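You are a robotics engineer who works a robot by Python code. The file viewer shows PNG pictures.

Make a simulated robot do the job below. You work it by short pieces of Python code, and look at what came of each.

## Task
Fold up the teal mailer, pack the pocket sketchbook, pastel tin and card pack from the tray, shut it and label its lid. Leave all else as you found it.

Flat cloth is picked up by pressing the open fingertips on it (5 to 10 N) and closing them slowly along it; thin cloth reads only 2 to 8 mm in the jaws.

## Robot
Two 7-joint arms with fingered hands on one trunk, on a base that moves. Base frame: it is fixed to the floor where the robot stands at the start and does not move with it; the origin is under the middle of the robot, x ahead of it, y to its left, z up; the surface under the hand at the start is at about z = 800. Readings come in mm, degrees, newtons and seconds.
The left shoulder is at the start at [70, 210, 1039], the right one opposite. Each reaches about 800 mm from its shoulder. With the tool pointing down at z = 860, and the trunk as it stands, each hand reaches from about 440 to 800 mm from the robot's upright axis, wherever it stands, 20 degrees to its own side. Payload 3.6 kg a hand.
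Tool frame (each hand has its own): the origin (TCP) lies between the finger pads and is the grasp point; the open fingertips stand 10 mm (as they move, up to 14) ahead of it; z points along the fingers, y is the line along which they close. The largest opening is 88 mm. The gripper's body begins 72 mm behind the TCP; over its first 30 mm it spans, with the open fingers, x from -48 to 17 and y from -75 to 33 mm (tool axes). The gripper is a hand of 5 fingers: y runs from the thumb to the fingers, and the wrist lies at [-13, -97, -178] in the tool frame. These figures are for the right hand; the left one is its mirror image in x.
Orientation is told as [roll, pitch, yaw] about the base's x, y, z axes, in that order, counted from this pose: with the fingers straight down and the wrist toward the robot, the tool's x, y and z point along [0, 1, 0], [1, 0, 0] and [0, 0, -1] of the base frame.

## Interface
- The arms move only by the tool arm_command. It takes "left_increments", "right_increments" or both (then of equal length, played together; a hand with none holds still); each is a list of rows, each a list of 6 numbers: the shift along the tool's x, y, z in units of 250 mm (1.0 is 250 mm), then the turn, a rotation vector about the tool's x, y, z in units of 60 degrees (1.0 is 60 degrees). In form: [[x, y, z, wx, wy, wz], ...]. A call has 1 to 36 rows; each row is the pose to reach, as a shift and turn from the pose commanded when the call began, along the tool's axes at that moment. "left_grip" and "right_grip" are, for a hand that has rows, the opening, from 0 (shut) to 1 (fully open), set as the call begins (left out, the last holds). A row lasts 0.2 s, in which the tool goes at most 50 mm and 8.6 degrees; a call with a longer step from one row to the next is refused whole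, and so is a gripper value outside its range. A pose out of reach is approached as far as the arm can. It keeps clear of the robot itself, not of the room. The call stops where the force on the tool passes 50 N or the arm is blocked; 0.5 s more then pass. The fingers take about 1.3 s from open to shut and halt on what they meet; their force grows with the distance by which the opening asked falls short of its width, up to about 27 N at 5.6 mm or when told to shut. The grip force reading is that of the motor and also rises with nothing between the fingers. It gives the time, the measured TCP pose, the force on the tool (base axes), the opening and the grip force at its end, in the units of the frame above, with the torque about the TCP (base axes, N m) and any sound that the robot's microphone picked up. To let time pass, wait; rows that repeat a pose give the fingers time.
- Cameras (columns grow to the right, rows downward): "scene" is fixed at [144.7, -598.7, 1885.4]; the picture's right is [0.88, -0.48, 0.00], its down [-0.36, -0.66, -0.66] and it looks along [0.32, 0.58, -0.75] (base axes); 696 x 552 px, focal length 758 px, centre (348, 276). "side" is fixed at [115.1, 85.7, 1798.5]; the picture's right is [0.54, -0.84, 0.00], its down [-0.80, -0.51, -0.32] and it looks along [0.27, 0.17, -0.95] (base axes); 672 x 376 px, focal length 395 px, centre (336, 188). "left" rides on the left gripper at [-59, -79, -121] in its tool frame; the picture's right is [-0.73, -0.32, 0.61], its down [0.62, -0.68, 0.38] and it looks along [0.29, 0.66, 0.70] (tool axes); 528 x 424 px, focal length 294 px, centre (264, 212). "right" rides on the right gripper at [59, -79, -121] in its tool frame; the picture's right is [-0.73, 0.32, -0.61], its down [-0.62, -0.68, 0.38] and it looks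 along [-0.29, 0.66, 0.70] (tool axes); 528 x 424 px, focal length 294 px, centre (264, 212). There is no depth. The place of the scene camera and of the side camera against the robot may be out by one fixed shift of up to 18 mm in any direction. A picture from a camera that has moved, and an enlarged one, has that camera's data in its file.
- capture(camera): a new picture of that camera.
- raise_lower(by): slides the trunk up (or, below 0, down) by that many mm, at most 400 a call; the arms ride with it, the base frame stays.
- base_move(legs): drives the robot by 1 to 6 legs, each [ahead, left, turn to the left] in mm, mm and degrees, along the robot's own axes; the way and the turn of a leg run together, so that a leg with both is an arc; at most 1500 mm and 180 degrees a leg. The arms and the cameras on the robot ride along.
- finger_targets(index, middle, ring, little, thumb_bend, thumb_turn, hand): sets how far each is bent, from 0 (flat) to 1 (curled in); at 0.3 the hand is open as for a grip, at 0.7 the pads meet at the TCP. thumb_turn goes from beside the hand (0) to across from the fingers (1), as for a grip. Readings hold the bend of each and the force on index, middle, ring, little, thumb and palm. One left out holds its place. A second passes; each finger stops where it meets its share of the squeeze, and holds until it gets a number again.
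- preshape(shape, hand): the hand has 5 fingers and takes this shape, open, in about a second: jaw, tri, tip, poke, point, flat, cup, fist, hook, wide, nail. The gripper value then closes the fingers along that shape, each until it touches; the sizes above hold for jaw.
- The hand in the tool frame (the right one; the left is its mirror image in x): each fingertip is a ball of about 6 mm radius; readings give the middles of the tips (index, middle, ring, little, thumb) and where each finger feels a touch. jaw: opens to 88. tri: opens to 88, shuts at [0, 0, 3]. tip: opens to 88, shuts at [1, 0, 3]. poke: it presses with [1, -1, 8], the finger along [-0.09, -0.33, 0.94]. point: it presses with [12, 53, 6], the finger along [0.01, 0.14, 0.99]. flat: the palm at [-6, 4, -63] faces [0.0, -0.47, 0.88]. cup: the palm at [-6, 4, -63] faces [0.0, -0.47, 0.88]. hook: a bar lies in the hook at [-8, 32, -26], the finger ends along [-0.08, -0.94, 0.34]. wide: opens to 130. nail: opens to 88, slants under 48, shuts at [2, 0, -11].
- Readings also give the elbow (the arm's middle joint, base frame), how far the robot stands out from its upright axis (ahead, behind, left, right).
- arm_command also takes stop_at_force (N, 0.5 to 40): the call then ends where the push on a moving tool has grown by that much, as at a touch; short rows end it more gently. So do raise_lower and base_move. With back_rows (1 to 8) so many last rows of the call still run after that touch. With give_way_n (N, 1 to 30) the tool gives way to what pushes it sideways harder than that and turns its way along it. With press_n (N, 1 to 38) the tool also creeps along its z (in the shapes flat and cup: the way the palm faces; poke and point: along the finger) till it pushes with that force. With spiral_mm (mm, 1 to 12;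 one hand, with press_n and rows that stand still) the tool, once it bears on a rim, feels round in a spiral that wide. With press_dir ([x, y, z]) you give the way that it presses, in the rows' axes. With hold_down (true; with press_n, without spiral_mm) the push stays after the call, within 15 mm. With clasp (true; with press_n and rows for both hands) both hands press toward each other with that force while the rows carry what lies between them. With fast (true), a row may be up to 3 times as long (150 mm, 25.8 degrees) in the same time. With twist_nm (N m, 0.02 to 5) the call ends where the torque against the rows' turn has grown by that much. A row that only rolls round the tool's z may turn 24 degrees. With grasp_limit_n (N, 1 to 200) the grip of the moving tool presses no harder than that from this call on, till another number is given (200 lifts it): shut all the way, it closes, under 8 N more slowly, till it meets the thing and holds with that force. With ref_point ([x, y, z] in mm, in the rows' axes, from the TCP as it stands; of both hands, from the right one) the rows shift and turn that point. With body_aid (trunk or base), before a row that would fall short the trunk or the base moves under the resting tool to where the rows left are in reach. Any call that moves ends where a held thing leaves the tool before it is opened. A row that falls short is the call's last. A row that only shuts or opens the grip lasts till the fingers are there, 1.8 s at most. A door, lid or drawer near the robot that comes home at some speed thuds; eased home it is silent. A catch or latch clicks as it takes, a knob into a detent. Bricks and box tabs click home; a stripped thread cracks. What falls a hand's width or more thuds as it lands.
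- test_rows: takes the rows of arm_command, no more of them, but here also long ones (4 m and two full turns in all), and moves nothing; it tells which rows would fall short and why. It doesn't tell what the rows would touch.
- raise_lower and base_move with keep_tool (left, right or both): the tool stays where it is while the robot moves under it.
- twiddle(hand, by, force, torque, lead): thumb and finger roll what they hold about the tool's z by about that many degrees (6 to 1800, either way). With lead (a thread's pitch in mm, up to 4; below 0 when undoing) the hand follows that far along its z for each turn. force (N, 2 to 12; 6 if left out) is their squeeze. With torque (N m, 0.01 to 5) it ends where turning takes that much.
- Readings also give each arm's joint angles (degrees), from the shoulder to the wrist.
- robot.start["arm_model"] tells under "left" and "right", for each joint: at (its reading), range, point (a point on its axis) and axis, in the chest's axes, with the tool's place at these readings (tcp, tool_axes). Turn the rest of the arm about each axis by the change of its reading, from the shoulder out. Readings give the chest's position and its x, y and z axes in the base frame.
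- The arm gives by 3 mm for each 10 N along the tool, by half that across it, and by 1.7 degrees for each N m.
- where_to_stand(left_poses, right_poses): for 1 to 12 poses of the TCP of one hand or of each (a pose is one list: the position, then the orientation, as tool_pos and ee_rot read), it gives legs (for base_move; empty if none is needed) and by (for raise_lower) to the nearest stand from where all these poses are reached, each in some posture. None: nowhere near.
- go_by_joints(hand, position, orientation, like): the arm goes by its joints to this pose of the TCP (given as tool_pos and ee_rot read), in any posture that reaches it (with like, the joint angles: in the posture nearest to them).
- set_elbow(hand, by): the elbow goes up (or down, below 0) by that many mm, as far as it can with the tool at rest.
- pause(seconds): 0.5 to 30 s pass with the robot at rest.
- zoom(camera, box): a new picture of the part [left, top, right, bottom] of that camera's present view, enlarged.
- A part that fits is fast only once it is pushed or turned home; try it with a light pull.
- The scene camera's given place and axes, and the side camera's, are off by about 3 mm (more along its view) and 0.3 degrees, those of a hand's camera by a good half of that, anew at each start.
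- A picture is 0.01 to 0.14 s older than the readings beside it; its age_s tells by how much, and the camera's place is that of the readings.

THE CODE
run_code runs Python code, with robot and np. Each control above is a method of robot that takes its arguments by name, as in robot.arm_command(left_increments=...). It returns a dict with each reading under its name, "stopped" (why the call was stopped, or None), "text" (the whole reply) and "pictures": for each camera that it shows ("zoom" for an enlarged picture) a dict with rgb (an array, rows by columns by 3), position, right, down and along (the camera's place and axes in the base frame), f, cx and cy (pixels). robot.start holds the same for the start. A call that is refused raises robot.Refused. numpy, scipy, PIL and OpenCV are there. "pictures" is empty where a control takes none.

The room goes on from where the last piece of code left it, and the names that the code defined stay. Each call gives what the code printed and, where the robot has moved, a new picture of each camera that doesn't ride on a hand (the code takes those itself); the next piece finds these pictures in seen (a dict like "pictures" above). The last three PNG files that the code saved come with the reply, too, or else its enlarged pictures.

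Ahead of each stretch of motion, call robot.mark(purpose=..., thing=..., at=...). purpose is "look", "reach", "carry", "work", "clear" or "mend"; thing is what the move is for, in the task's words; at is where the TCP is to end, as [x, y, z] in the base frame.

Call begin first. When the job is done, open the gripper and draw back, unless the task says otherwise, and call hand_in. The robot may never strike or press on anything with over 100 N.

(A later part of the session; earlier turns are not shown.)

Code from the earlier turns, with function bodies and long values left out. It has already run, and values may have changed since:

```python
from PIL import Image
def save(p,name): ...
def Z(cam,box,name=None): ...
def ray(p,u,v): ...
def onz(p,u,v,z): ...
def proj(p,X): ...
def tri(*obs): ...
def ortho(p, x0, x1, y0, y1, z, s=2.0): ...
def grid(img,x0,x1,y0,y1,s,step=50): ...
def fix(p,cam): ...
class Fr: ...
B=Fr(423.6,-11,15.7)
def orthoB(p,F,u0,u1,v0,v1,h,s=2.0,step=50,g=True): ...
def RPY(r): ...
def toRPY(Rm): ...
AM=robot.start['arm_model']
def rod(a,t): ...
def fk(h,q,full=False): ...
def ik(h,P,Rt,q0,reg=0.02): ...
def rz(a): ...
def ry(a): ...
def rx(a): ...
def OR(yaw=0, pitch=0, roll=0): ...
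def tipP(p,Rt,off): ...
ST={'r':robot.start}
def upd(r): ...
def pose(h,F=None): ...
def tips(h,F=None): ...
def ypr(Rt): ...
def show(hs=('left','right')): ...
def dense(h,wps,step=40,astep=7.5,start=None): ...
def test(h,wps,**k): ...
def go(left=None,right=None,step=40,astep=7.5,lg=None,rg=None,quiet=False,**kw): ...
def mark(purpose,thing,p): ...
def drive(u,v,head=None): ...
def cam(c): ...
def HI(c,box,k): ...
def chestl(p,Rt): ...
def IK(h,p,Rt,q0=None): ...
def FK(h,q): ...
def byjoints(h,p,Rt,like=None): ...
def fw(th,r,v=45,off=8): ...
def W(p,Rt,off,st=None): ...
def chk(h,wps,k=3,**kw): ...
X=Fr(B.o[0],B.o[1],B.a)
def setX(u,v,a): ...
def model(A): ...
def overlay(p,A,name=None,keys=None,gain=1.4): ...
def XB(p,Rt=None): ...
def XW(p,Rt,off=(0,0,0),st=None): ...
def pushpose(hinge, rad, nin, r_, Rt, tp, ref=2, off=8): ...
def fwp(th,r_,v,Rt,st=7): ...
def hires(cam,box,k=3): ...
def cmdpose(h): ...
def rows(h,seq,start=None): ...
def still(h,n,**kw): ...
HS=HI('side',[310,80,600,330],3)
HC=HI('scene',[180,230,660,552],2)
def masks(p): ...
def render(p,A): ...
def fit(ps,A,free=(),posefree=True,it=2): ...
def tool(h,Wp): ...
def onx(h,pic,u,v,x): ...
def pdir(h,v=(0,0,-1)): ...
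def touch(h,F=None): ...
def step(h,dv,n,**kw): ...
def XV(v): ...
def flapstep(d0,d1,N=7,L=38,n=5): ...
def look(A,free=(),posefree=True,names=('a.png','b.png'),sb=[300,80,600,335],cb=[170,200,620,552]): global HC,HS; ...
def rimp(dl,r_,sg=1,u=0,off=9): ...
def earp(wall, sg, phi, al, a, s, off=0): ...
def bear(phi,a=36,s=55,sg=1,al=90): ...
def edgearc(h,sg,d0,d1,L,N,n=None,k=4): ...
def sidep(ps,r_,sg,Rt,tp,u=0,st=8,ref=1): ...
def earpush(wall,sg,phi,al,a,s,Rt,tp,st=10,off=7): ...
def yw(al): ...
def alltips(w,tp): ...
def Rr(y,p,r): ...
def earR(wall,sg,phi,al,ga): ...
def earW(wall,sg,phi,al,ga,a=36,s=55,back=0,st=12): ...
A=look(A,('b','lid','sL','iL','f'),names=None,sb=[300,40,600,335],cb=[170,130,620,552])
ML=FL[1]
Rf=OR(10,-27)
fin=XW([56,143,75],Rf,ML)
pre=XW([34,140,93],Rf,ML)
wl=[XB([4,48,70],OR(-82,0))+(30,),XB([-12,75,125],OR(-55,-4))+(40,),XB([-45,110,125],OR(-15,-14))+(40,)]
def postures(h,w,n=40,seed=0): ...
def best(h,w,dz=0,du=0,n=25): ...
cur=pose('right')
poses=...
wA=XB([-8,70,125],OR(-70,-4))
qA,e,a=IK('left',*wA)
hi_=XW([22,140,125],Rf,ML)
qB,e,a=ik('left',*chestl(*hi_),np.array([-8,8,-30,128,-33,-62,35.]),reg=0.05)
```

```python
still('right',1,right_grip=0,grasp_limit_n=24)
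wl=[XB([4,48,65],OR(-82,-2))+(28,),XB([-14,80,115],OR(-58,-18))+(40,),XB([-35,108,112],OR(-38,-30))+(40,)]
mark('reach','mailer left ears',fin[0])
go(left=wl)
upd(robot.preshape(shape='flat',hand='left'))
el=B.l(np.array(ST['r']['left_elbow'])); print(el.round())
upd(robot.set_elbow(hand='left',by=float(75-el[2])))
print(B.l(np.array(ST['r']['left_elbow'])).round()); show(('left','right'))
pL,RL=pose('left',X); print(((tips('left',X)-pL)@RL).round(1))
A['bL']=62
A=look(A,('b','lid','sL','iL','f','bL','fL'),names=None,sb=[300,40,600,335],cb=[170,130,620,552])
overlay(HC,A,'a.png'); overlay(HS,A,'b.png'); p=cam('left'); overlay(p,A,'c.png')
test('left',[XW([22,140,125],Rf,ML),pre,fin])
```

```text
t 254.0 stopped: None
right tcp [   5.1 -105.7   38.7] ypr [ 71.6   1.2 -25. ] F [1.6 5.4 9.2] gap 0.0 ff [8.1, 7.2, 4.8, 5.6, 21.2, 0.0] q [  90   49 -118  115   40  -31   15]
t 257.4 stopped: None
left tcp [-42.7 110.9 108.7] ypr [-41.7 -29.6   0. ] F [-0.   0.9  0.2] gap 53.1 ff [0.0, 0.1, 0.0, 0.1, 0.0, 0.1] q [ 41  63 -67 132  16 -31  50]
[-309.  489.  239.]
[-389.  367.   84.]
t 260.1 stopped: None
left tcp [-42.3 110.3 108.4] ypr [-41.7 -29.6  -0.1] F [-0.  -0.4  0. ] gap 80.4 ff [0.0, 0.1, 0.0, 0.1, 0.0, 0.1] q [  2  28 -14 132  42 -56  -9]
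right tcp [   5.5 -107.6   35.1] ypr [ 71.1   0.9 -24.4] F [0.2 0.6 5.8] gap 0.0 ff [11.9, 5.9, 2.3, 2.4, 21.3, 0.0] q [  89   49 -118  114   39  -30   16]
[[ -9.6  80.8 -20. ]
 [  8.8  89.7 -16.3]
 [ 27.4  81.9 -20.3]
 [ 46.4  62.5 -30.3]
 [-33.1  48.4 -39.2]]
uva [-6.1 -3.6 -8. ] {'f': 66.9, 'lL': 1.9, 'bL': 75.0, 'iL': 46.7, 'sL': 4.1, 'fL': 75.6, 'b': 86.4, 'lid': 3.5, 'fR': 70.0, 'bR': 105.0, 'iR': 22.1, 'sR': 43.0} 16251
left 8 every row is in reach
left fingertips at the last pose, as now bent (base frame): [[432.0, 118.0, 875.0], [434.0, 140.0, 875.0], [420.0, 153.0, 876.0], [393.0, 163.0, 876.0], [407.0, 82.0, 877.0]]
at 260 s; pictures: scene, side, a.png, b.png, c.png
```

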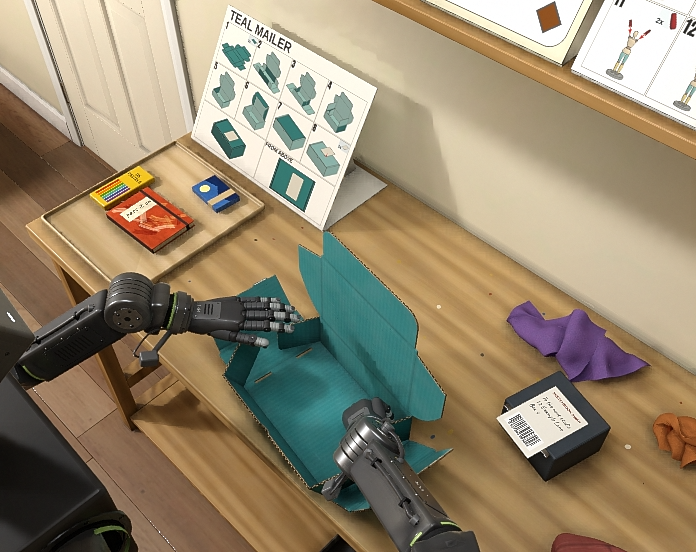

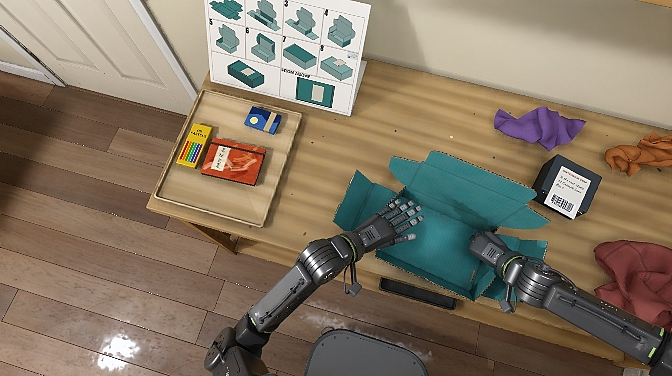

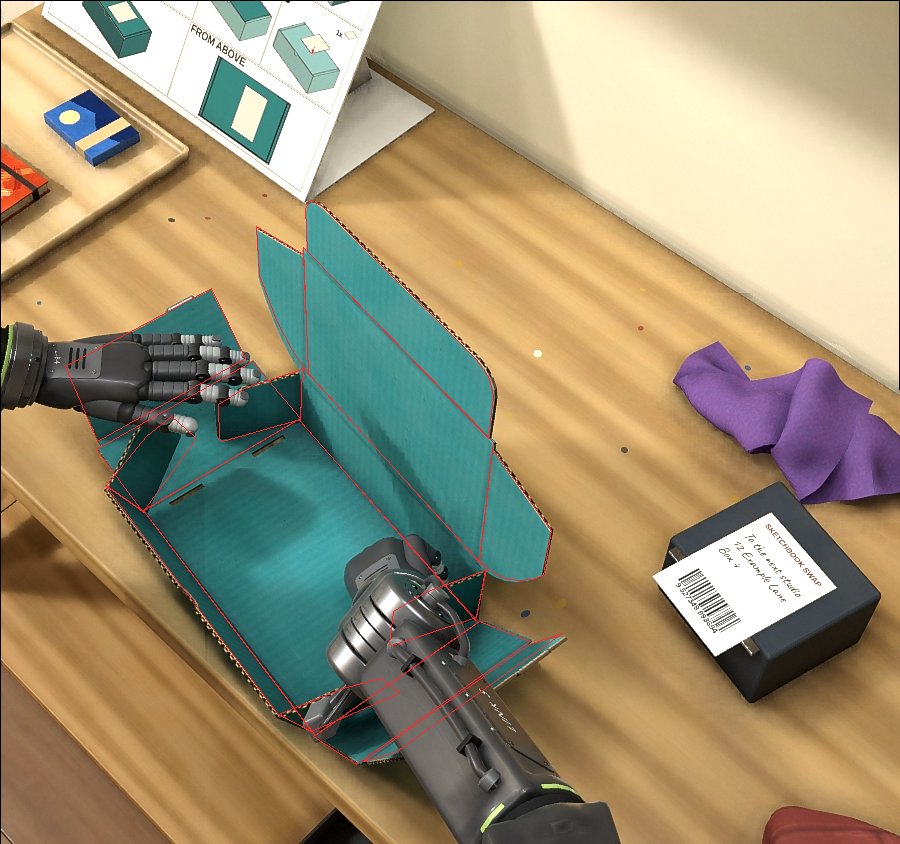

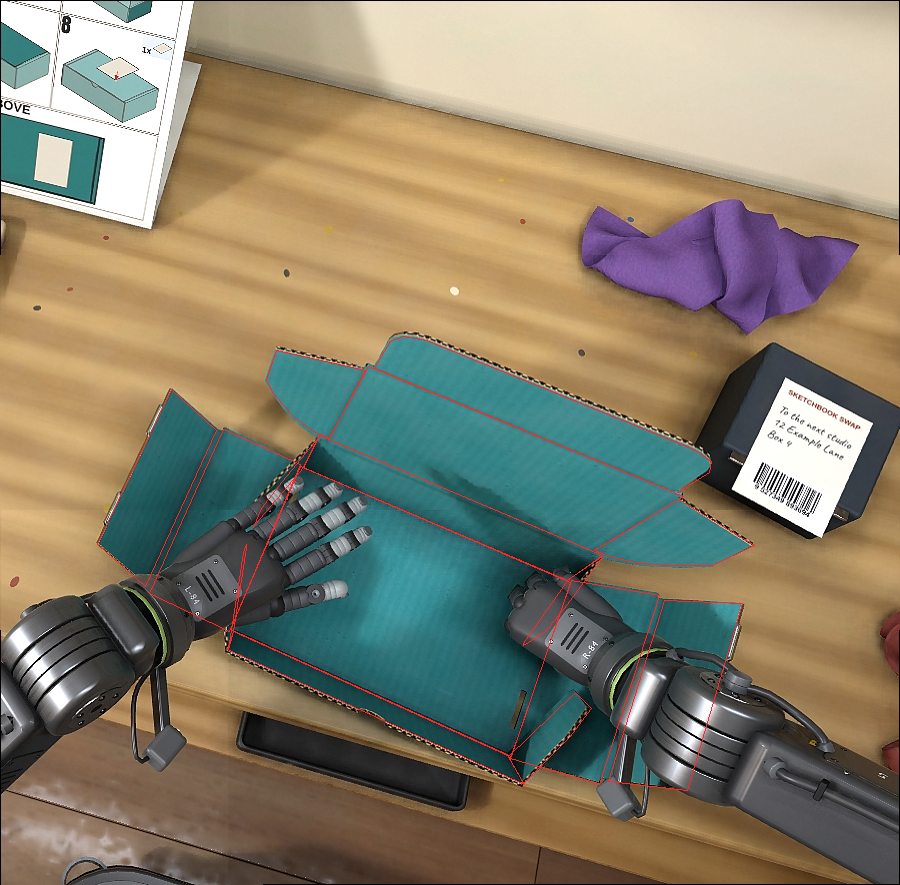

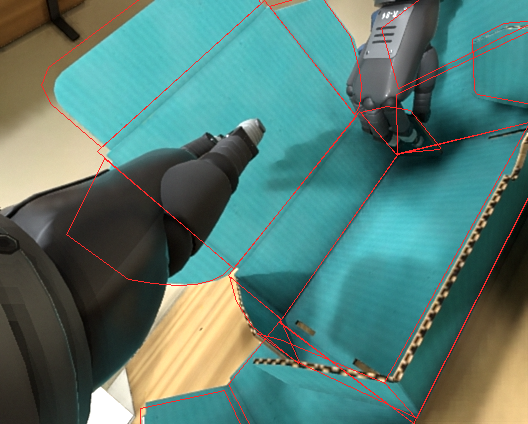

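```python
Rf=OR(10,-27); ML=np.array([8.8,89.7,-16.3])
pre=XW([37,135,103],Rf,ML)
go(left=[XW([22,118,135],OR(-8,-30),ML,st=35),pre+(25,)])
A['fL']=68
A=look(A,('b','lid','sL','iL','f','bL','fL','fR'),names=None,sb=[300,40,600,335],cb=[170,130,620,552])
overlay(HC,A,'a.png'); overlay(HS,A,'b.png'); p=cam('left'); overlay(p,A,'c.png'); print(tips('left',X).round(1))
```

```text
t 262.8 stopped: None
left tcp [-23.7 114.6  48.9] ypr [  1.9 -27.4   0.3] F [-0.   0.2 -0.2] gap 80.4 ff [0.0, 0.1, 0.1, 0.0, 0.0, 0.1] q [ -7   3 -24 126 -28 -60  26]
uva [-6.1 -3.6 -8. ] {'f': 66.9, 'lL': 1.9, 'bL': 77.8, 'iL': 46.8, 'sL': 4.2, 'fL': 68.4, 'b': 86.4, 'lid': 3.5, 'fR': 75.2, 'bR': 105.0, 'iR': 22.1, 'sR': 43.0} 16128
[[ 29.5 115.8 103.8]
 [ 35.8 135.6 104.7]
 [ 23.9 152.3 104.7]
 [  0.4 167.8 106.1]
 [ -3.4  86.1 105.8]]
at 263 s; pictures: scene, side, a.png, b.png, c.png
```

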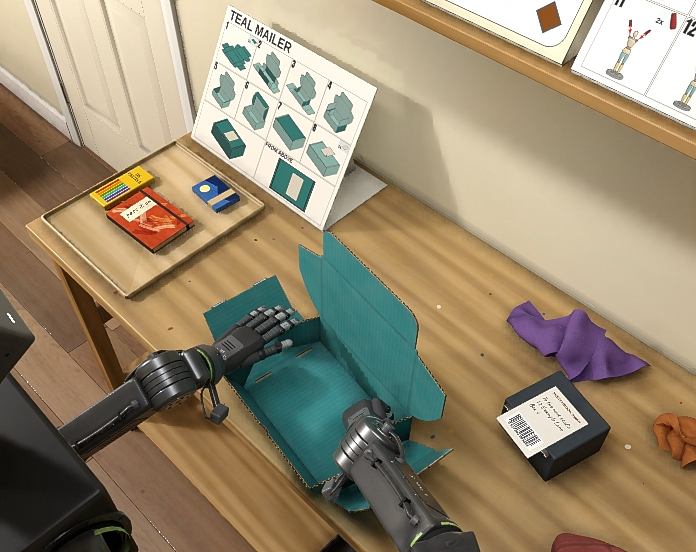

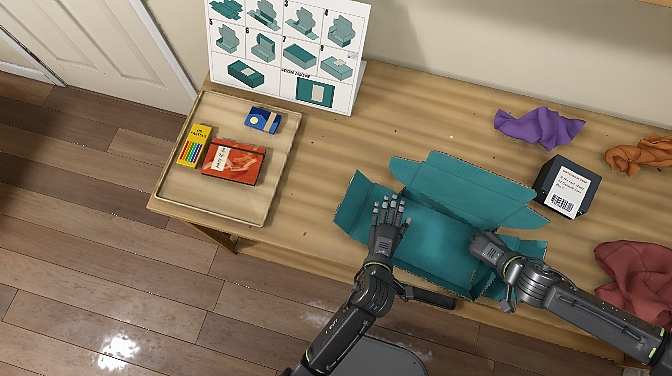

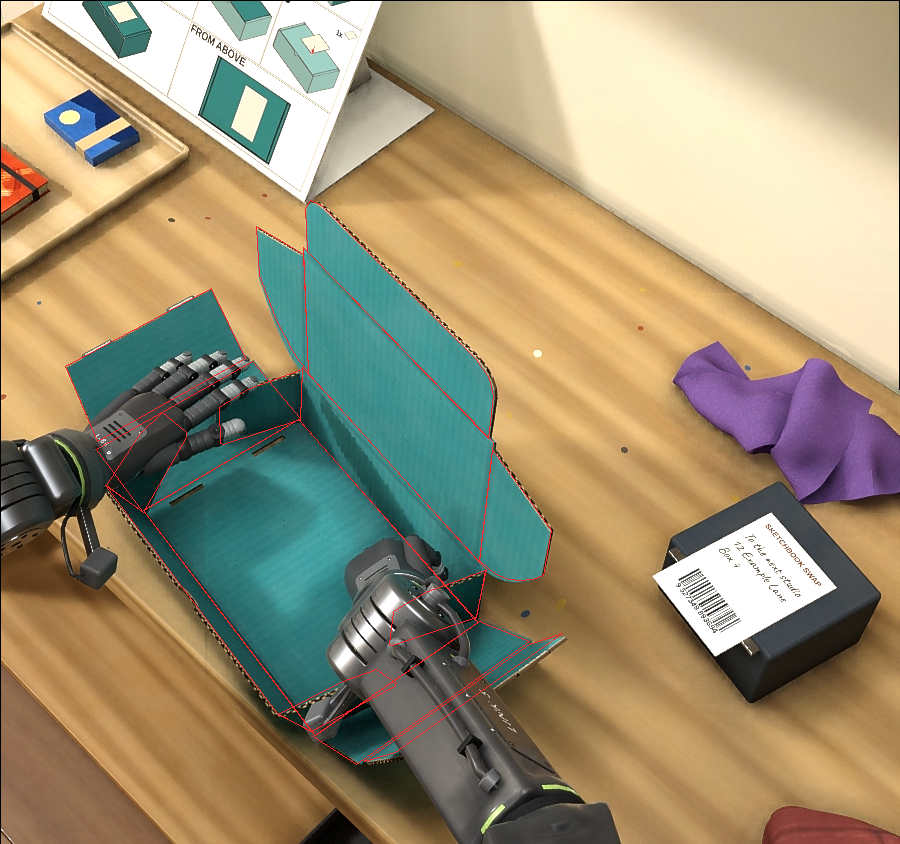

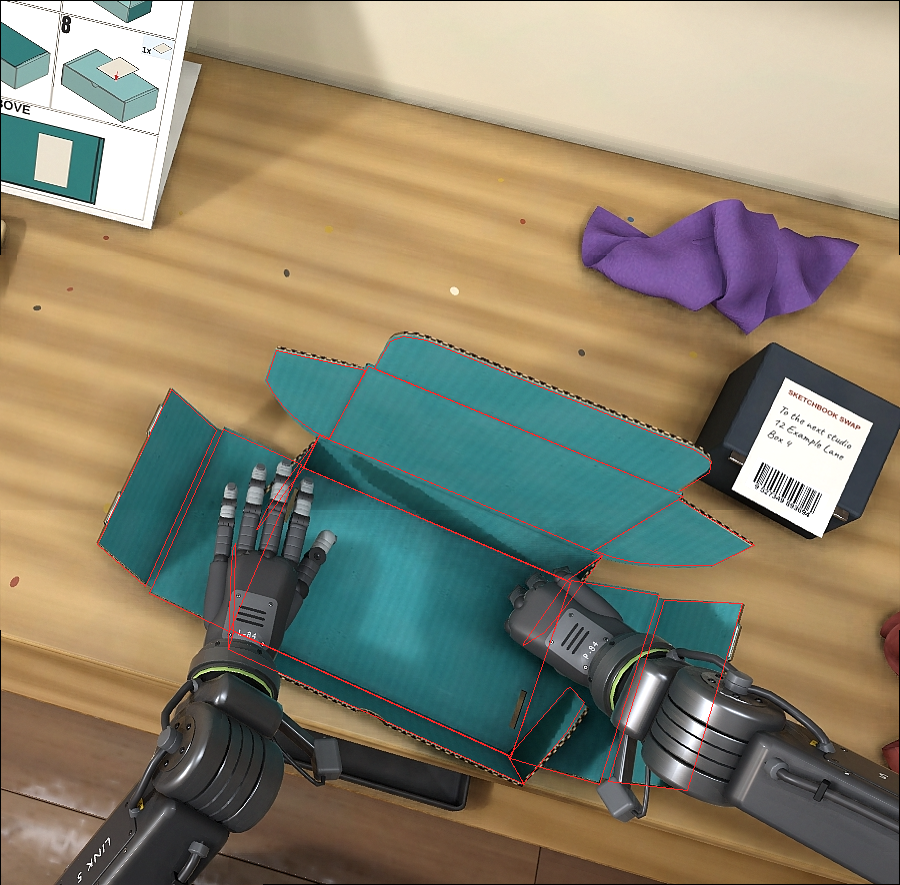

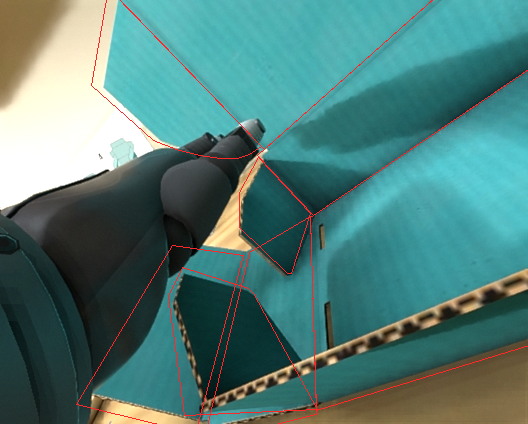

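```python
Rf=OR(18,-28); IL=np.array([-9.6,80.8,-20.])
pre=XW([34,132,93],Rf,IL); low=XW([34,132,78],Rf,IL); fin=XW([54,133,76],Rf,IL)
test('left',[pre,low,fin])
go(left=[pre+(8,)])
mark('work','mailer front wall',fin[0])
r=go(left=[low+(2.5,)],stop_at_force=1.5)
print(tips('left',X).round(1),touch('left'))
p=cam('left'); overlay(p,A,'c.png')
```

```text
left 4 every row is in reach
left fingertips at the last pose, as now bent (base frame): [[454.0, 124.0, 874.0], [455.0, 145.0, 875.0], [440.0, 158.0, 875.0], [412.0, 166.0, 877.0], [431.0, 86.0, 876.0]]
t 263.8 stopped: None
left tcp [-16.6 121.6  36.1] ypr [  9.8 -27.8  -0.1] F [ 0.5 -0.4 -0.4] gap 80.4 ff [0.0, 0.1, 0.0, 0.0, 0.1, 0.0] q [ -6   2 -26 122 -38 -62  37]
t 265.7 stopped: None
left tcp [-16.4 121.8  22. ] ypr [ 10.6 -28.    0.1] F [ 0.1 -0.2 -0.3] gap 80.4 ff [0.0, 0.1, 0.0, 0.0, 0.0, 0.0] q [ -2  11 -34 120 -38 -66  49]
[[ 34.3 133.3  77.6]
 [ 37.5 153.8  78.5]
 [ 23.3 168.7  78.4]
 [ -2.9 180.9  78.8]
 [  6.1  99.1  79.3]] []
at 266 s; pictures: scene, side, c.png
```

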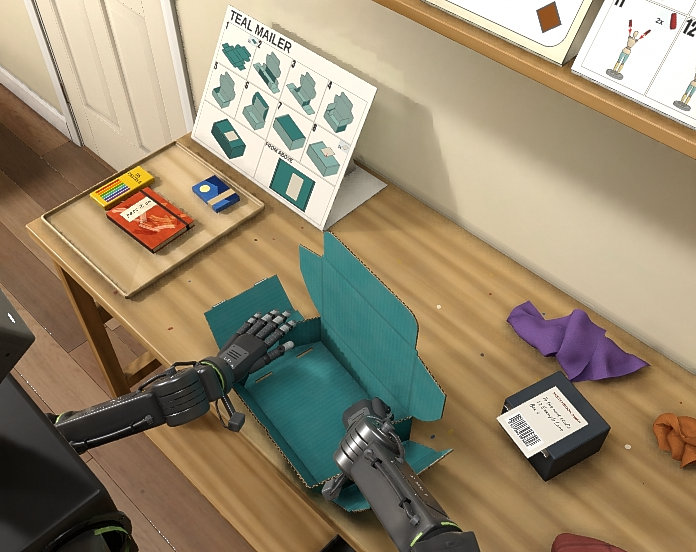

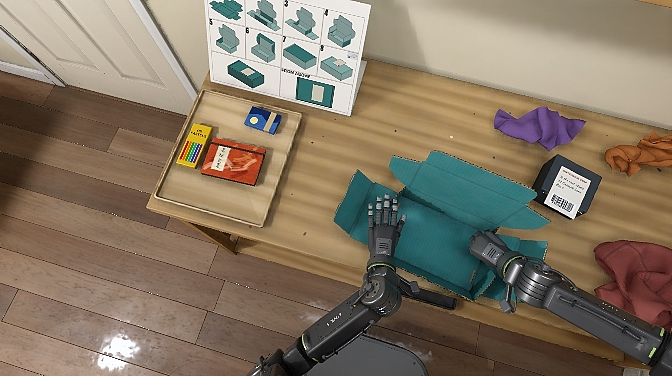

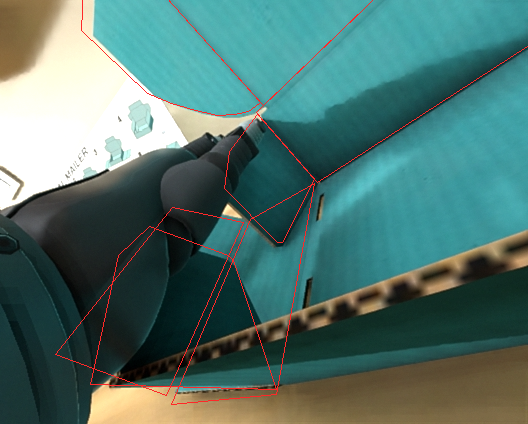

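```python
r=step('left',[0,0,-8],5,stop_at_force=1.5)
print(tips('left',X).round(1),touch('left')); show(('right',))
p=cam('left'); overlay(p,A,'c.png'); Z('left',[80,100,330,400],'a.png')
```

```text
t 267.2 stopped: stopped in row 5 (left hand): the force on the tool changed by as much as was asked; the commanded pose now lies on the row's line, as far along as the tool got
left tcp [-16.9 119.9  18.7] ypr [ 10.5 -27.9   0.2] F [ 0.6 -0.2  1.2] gap 80.4 ff [0.1, 0.0, 0.0, 0.0, 0.0, 1.2] q [ -2  11 -34 120 -39 -66  49]
[[ 34.2 131.3  74.2]
 [ 37.4 151.8  75.1]
 [ 23.2 166.7  75. ]
 [ -3.  178.9  75.5]
 [  6.   97.1  75.9]] []
t 267.2 stopped: stopped in row 5 (left hand): the force on the tool changed by as much as was asked; the commanded pose now lies on the row's line, as far along as the tool got
right tcp [   4.7 -107.3   36.9] ypr [ 71.3   1.1 -24.4] F [ 1.7 -0.1  3.1] gap 0.0 ff [12.8, 5.4, 1.3, 2.8, 21.5, 0.0] q [  89   49 -118  114   39  -31   16]
at 267 s; pictures: scene, side, c.png, a.png
```

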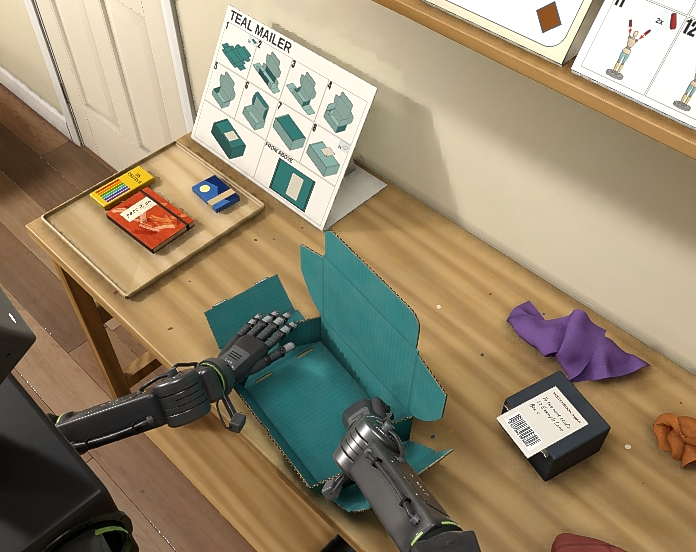

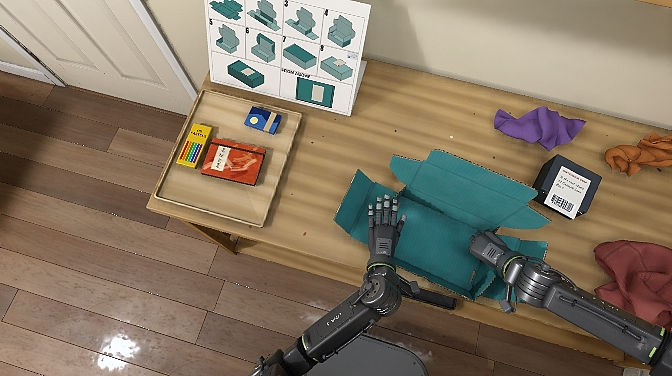

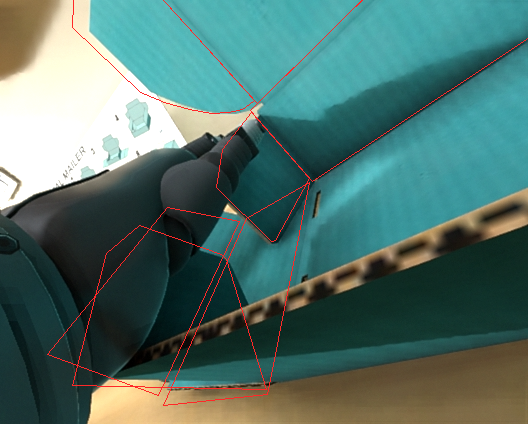

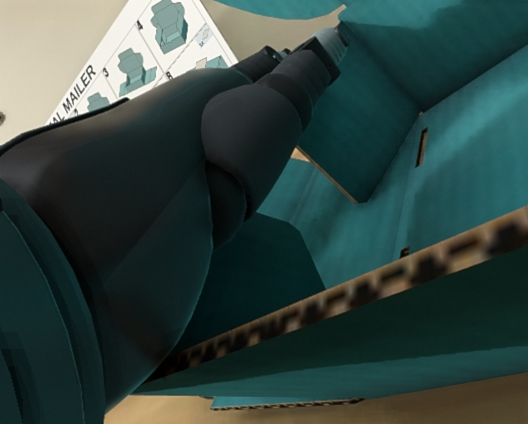

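```python
A['b']=90;A['lid']=0;A['f']=74
A=look(A,('b','lid','sL','f','sR','iR'),names=None,sb=[300,40,600,335],cb=[170,130,620,552])
overlay(HC,A,'a.png'); overlay(HS,A,'b.png'); p=cam('right'); overlay(p,A,'c.png'); print(tips('left',X).round(1)); print(tips('right',X).round(1))
```

```text
uva [-4.2 -3.8 -8.2] {'f': 67.0, 'lL': 1.9, 'bL': 77.8, 'iL': 46.8, 'sL': 5.9, 'fL': 68.4, 'b': 89.1, 'lid': -0.4, 'fR': 75.2, 'bR': 105.0, 'iR': 26.6, 'sR': 39.7} 15780
[[ 31.7 131.4  74.2]
 [ 34.8 152.   75.1]
 [ 20.5 166.7  75. ]
 [ -5.7 178.8  75.5]
 [  3.6  97.1  75.9]]
[[  19.9  -98.    33.3]
 [  33.3 -100.9   37.8]
 [  45.4 -104.    45.8]
 [  50.9 -105.6   61.7]
 [  23.2 -108.    34.9]]
at 267 s; pictures: a.png, b.png, c.png
```

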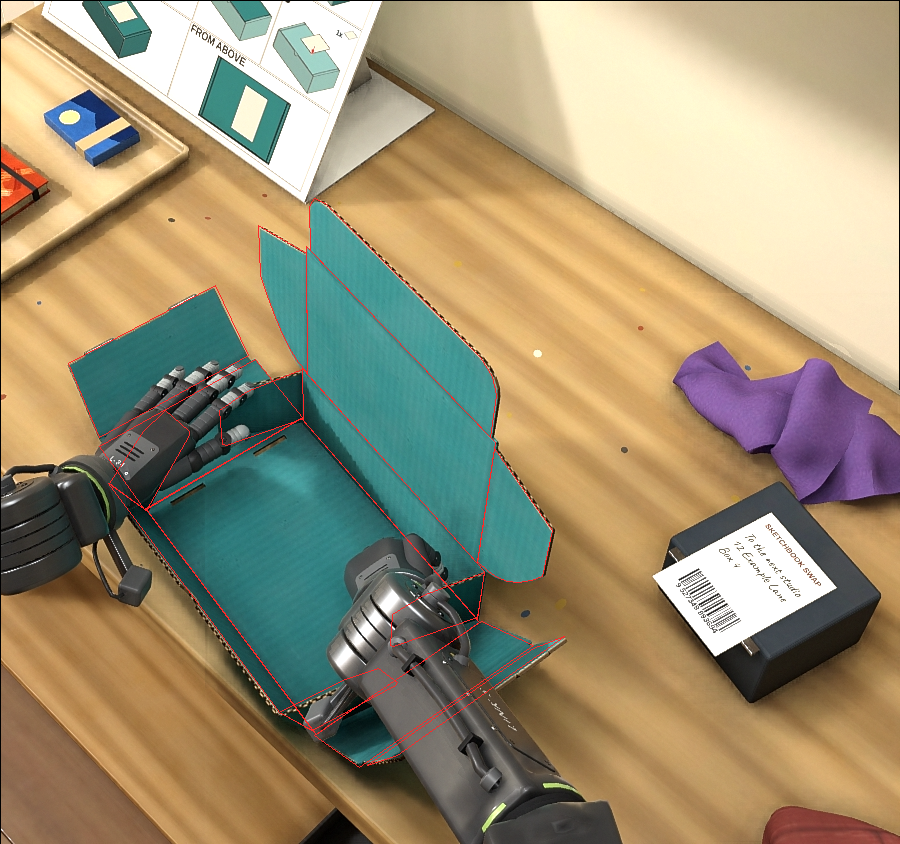

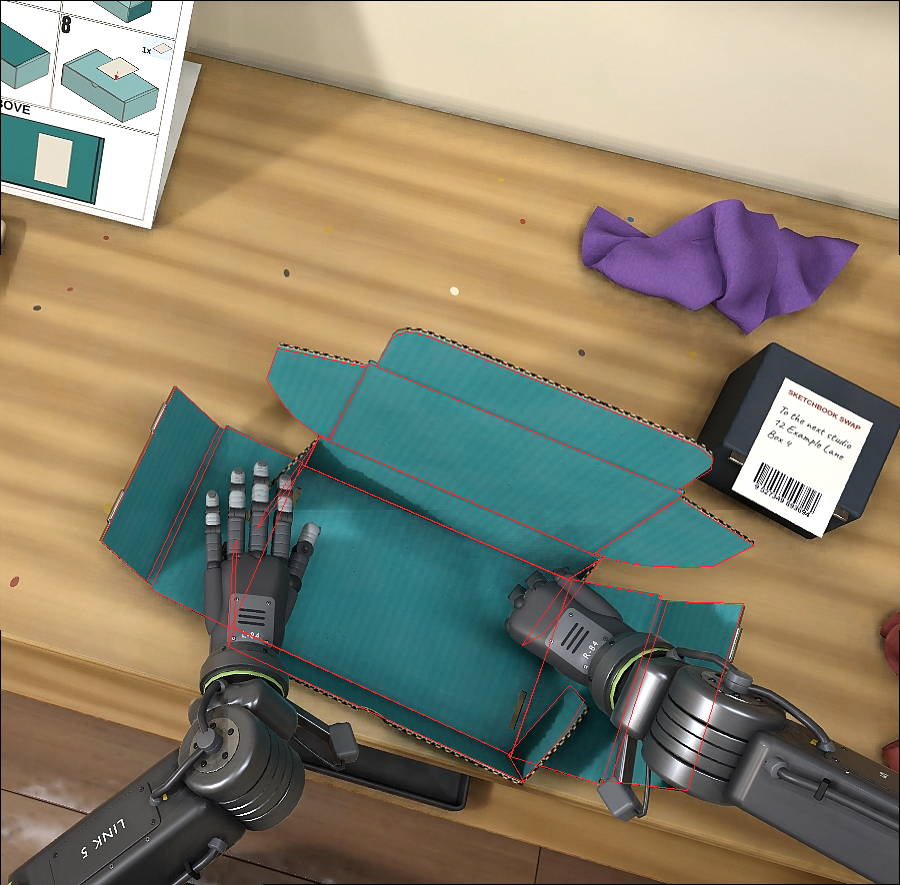

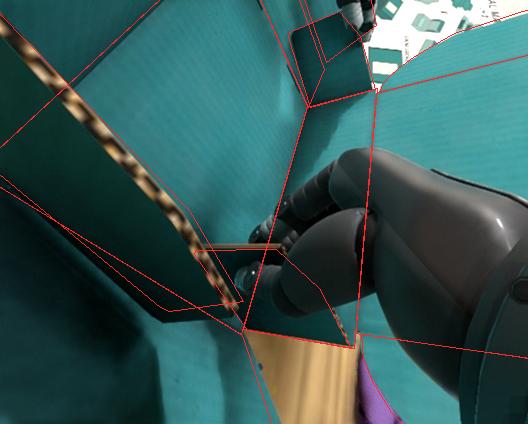

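```python
p=HI('side',[370,180,430,240],6); overlay(p,A,'a.png',['bL','fL','f']); 
im=Image.open('a.png'); print(im.size); im.resize((900,900),Image.BICUBIC).save('a.png')
p=HI('scene',[250,290,330,370],6); overlay(p,A,'b.png',['bL','fL','f']); Image.open('b.png').resize((900,900),Image.BICUBIC).save('b.png')
Z('right',[270,0,400,110],'c.png')
```

```text
(360, 360)
at 267 s; pictures: a.png, b.png, c.png
```

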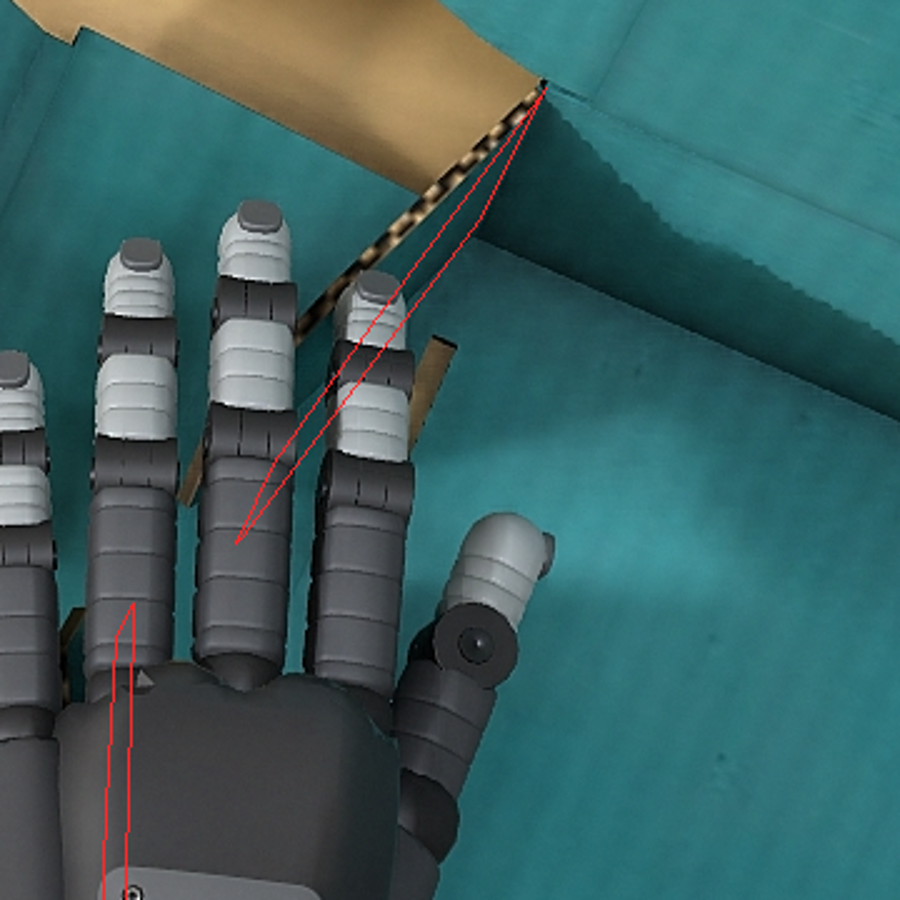

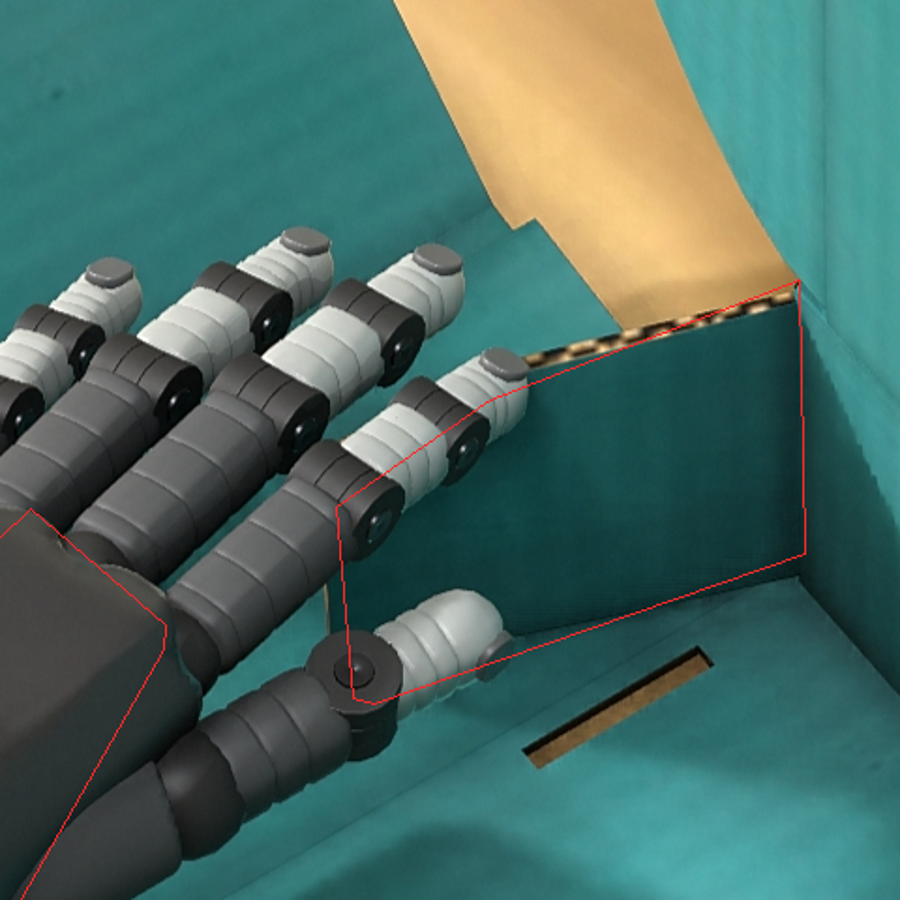

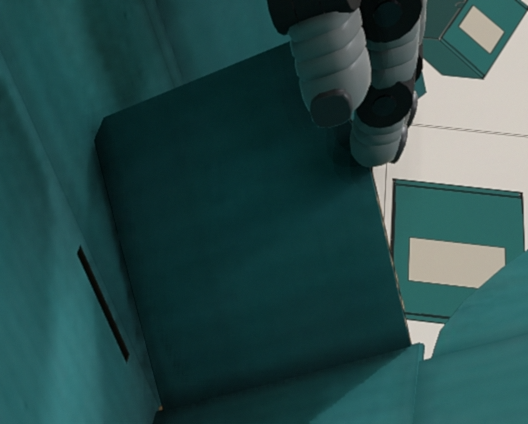

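```python
A['bL']=66
Rf=OR(12,-29.5)
go(left=[XW([33,135,88],OR(15,-29),IL,st=8),XW([35,138,86],Rf,IL,st=8)])
r=go(left=[XW([35,138,76],Rf,IL,st=2.5)],stop_at_force=1.2)
print(tips('left',X).round(1),touch('left'))
```

```text
t 268.4 stopped: None
left tcp [-10.2 135.3  28.9] ypr [  3.7 -29.6   0.2] F [-0.1 -0.3 -0.9] gap 80.4 ff [0.1, 0.0, 0.0, 0.0, 0.0, 0.0] q [ -2  18 -32 122 -30 -60  46]
t 270.3 stopped: stopped in row 5 (left hand): the force on the tool changed by as much as was asked; the commanded pose now lies on the row's line, as far along as the tool got
left tcp [-11.2 132.5  21.2] ypr [  3.7 -29.3  -0.4] F [0.8 0.5 0.3] gap 80.4 ff [0.1, 0.0, 0.0, 0.0, 0.0, 0.5] q [ -2  18 -32 121 -30 -59  47]
[[ 34.9 137.2  78.2]
 [ 40.5 157.1  79.3]
 [ 28.2 173.6  78.8]
 [  3.7 188.8  78.5]
 [  2.8 106.5  79.3]] []
at 270 s; pictures: scene, side
```

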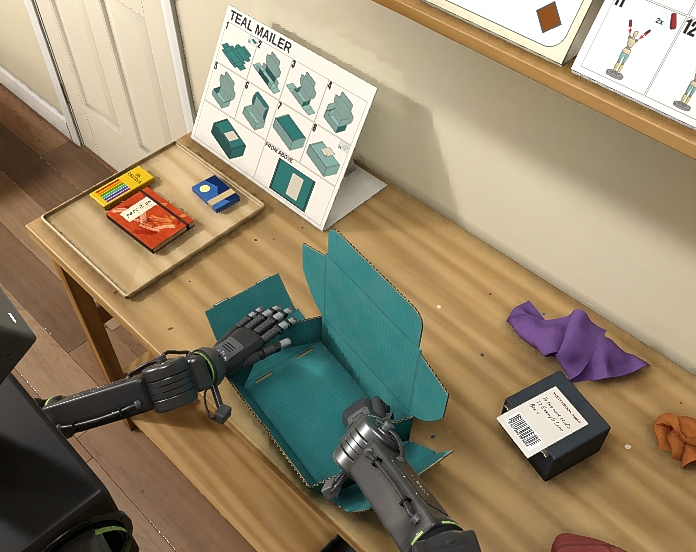

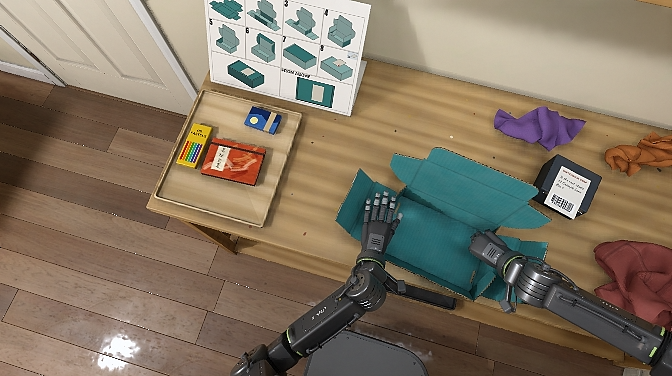

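```python
A=look(A,('b','lid','sL','f'),names=None,sb=[300,40,600,335],cb=[170,130,620,552])
overlay(HC,A,'b.png')
def big(c,box,name,keys=None,k=6,sz=900):
    p=HI(c,box,k); 
    overlay(p,A,name,keys) if keys else save(p,name)
    im=Image.open(name); im.resize((sz,int(sz*im.size[1]/im.size[0])),Image.BICUBIC).save(name); return p
big('side',[350,170,440,270],'a.png',['bL','fL','f','base'])
p=cam('left'); overlay(p,A,'c.png',['bL','fL','f','base'])
print(tips('left',X).round(1)); show(('right',)); print(tips('right',X).round(1))
```

```text
uva [-4.6 -5.  -8.3] {'f': 67.8, 'lL': 1.9, 'bL': 66.0, 'iL': 46.8, 'sL': 8.2, 'fL': 68.4, 'b': 88.2, 'lid': -0.7, 'fR': 75.2, 'bR': 105.0, 'iR': 26.6, 'sR': 39.7} 15437
[[ 34.9 138.4  78.2]
 [ 40.5 158.4  79.3]
 [ 28.1 174.8  78.8]
 [  3.5 190.   78.5]
 [  2.8 107.7  79.3]]
t 270.3 stopped: stopped in row 5 (left hand): the force on the tool changed by as much as was asked; the commanded pose now lies on the row's line, as far along as the tool got
right tcp [   6.2 -107.1   38.1] ypr [ 71.2   1.1 -24.3] F [1.4 0.9 1.2] gap 0.0 ff [13.5, 5.1, 1.2, 2.1, 21.8, 0.1] q [  89   49 -118  115   40  -31   16]
[[  21.7  -96.4   34.5]
 [  37.4  -99.5   40.1]
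 [  46.1 -102.6   47.8]
 [  54.  -104.1   62.1]
 [  24.9 -107.1   36.4]]
at 270 s; pictures: b.png, a.png, c.png
```

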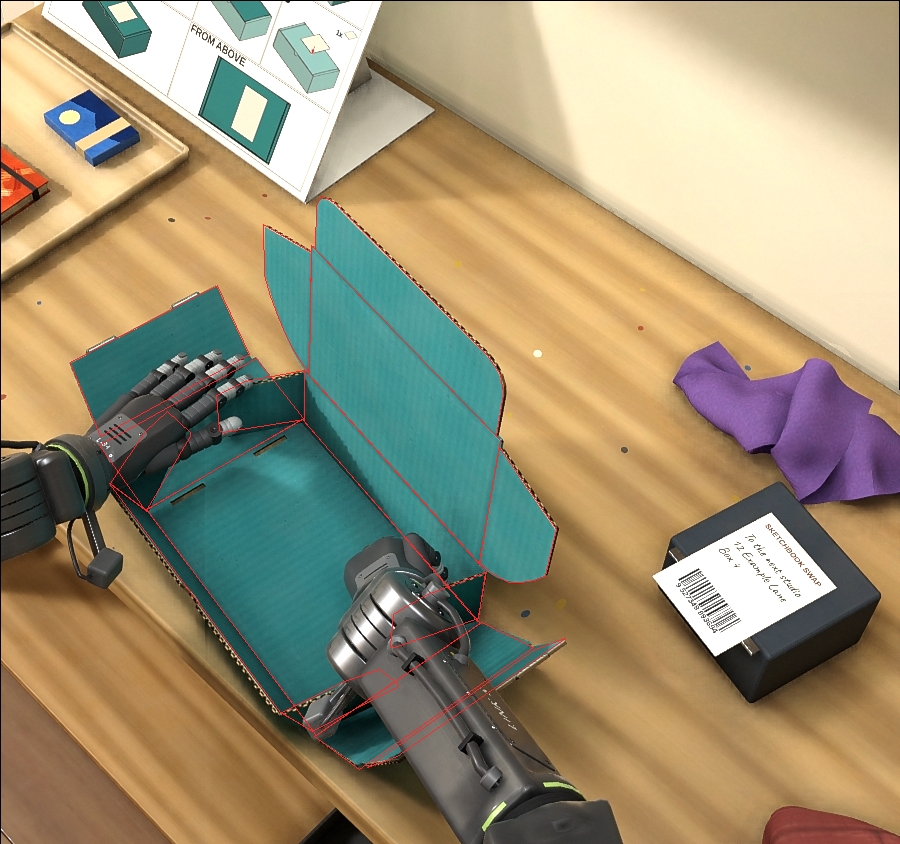

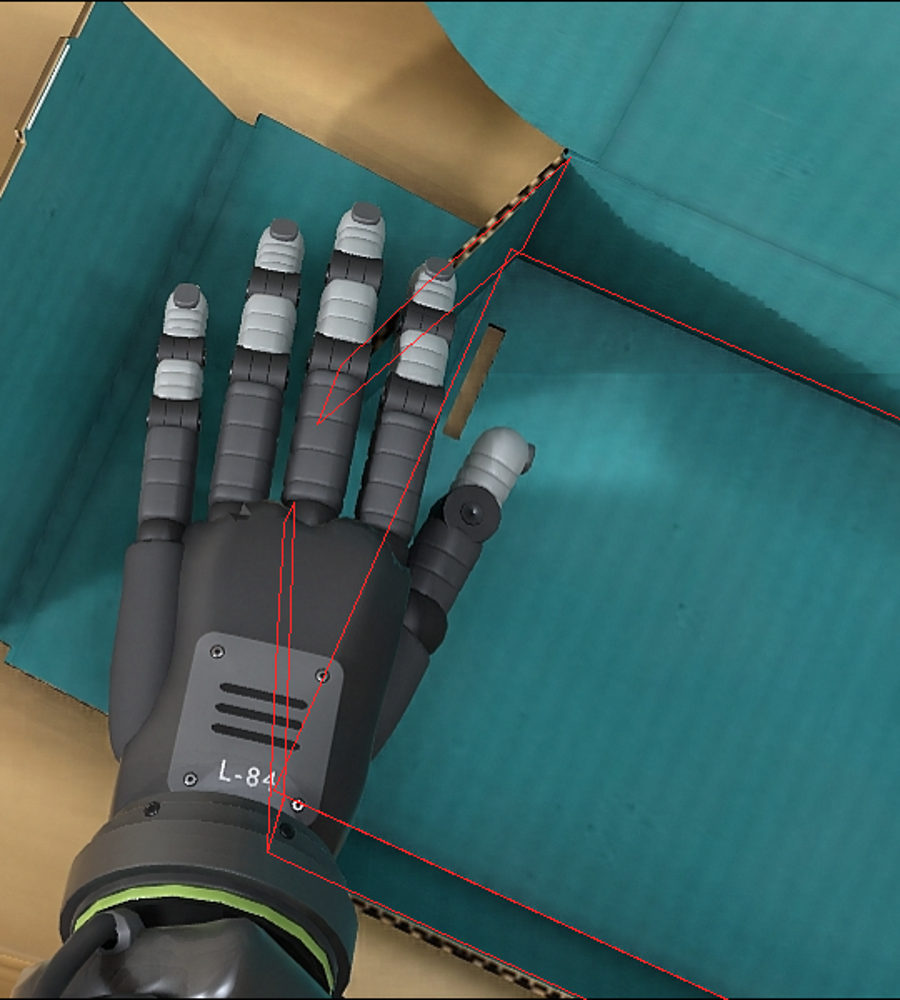

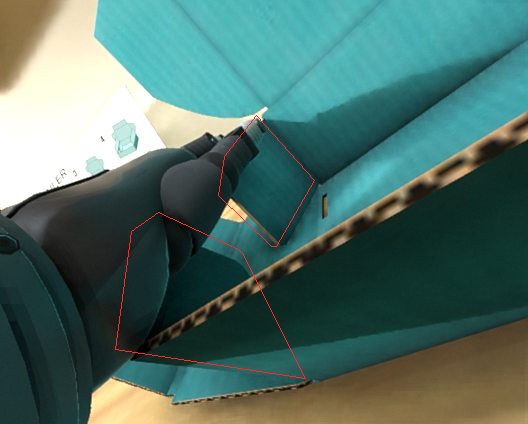

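```python
r=go(left=[XW([44,138.5,78.6],OR(12,-31.2),IL,st=4),XW([53,138.8,79],OR(12,-33.2),IL,st=4)],astep=1)
print(tips('left',X).round(1)); show(('right',))
A['f']=79
A=look(A,('b','lid','f','sR','iR'),names=None,sb=[300,40,600,335],cb=[170,130,620,552])
overlay(HC,A,'b.png')
big('side',[350,170,440,270],'a.png',['bL','fL','f','base'])
p=cam('right'); overlay(p,A,'c.png')
```

```text
t 272.2 stopped: None
left tcp [  7.3 128.8  24. ] ypr [  3.3 -31.3   0. ] F [-4.1  1.2 18.1] gap 80.4 ff [0.0, 0.0, 0.0, 0.0, 0.0, 0.0] q [  0  17 -31 118 -31 -56  48]
[[ 51.8 136.5  83.1]
 [ 57.4 156.5  84.5]
 [ 45.1 172.9  83.9]
 [ 20.7 188.2  83. ]
 [ 19.7 105.9  82.6]]
t 272.2 stopped: None
right tcp [   4.6 -106.4   38. ] ypr [ 71.2   1.1 -24.5] F [ 1.9 -0.9  3.1] gap 0.0 ff [14.1, 4.1, 1.1, 2.2, 21.8, 0.0] q [  89   49 -118  114   40  -31   16]
uva [-4.6 -5.  -9. ] {'f': 86.2, 'lL': 1.9, 'bL': 66.0, 'iL': 46.8, 'sL': 8.2, 'fL': 68.4, 'b': 87.9, 'lid': -0.5, 'fR': 75.2, 'bR': 105.0, 'iR': 27.0, 'sR': 35.9} 15872
at 272 s; pictures: scene, side, b.png, a.png, c.png
```

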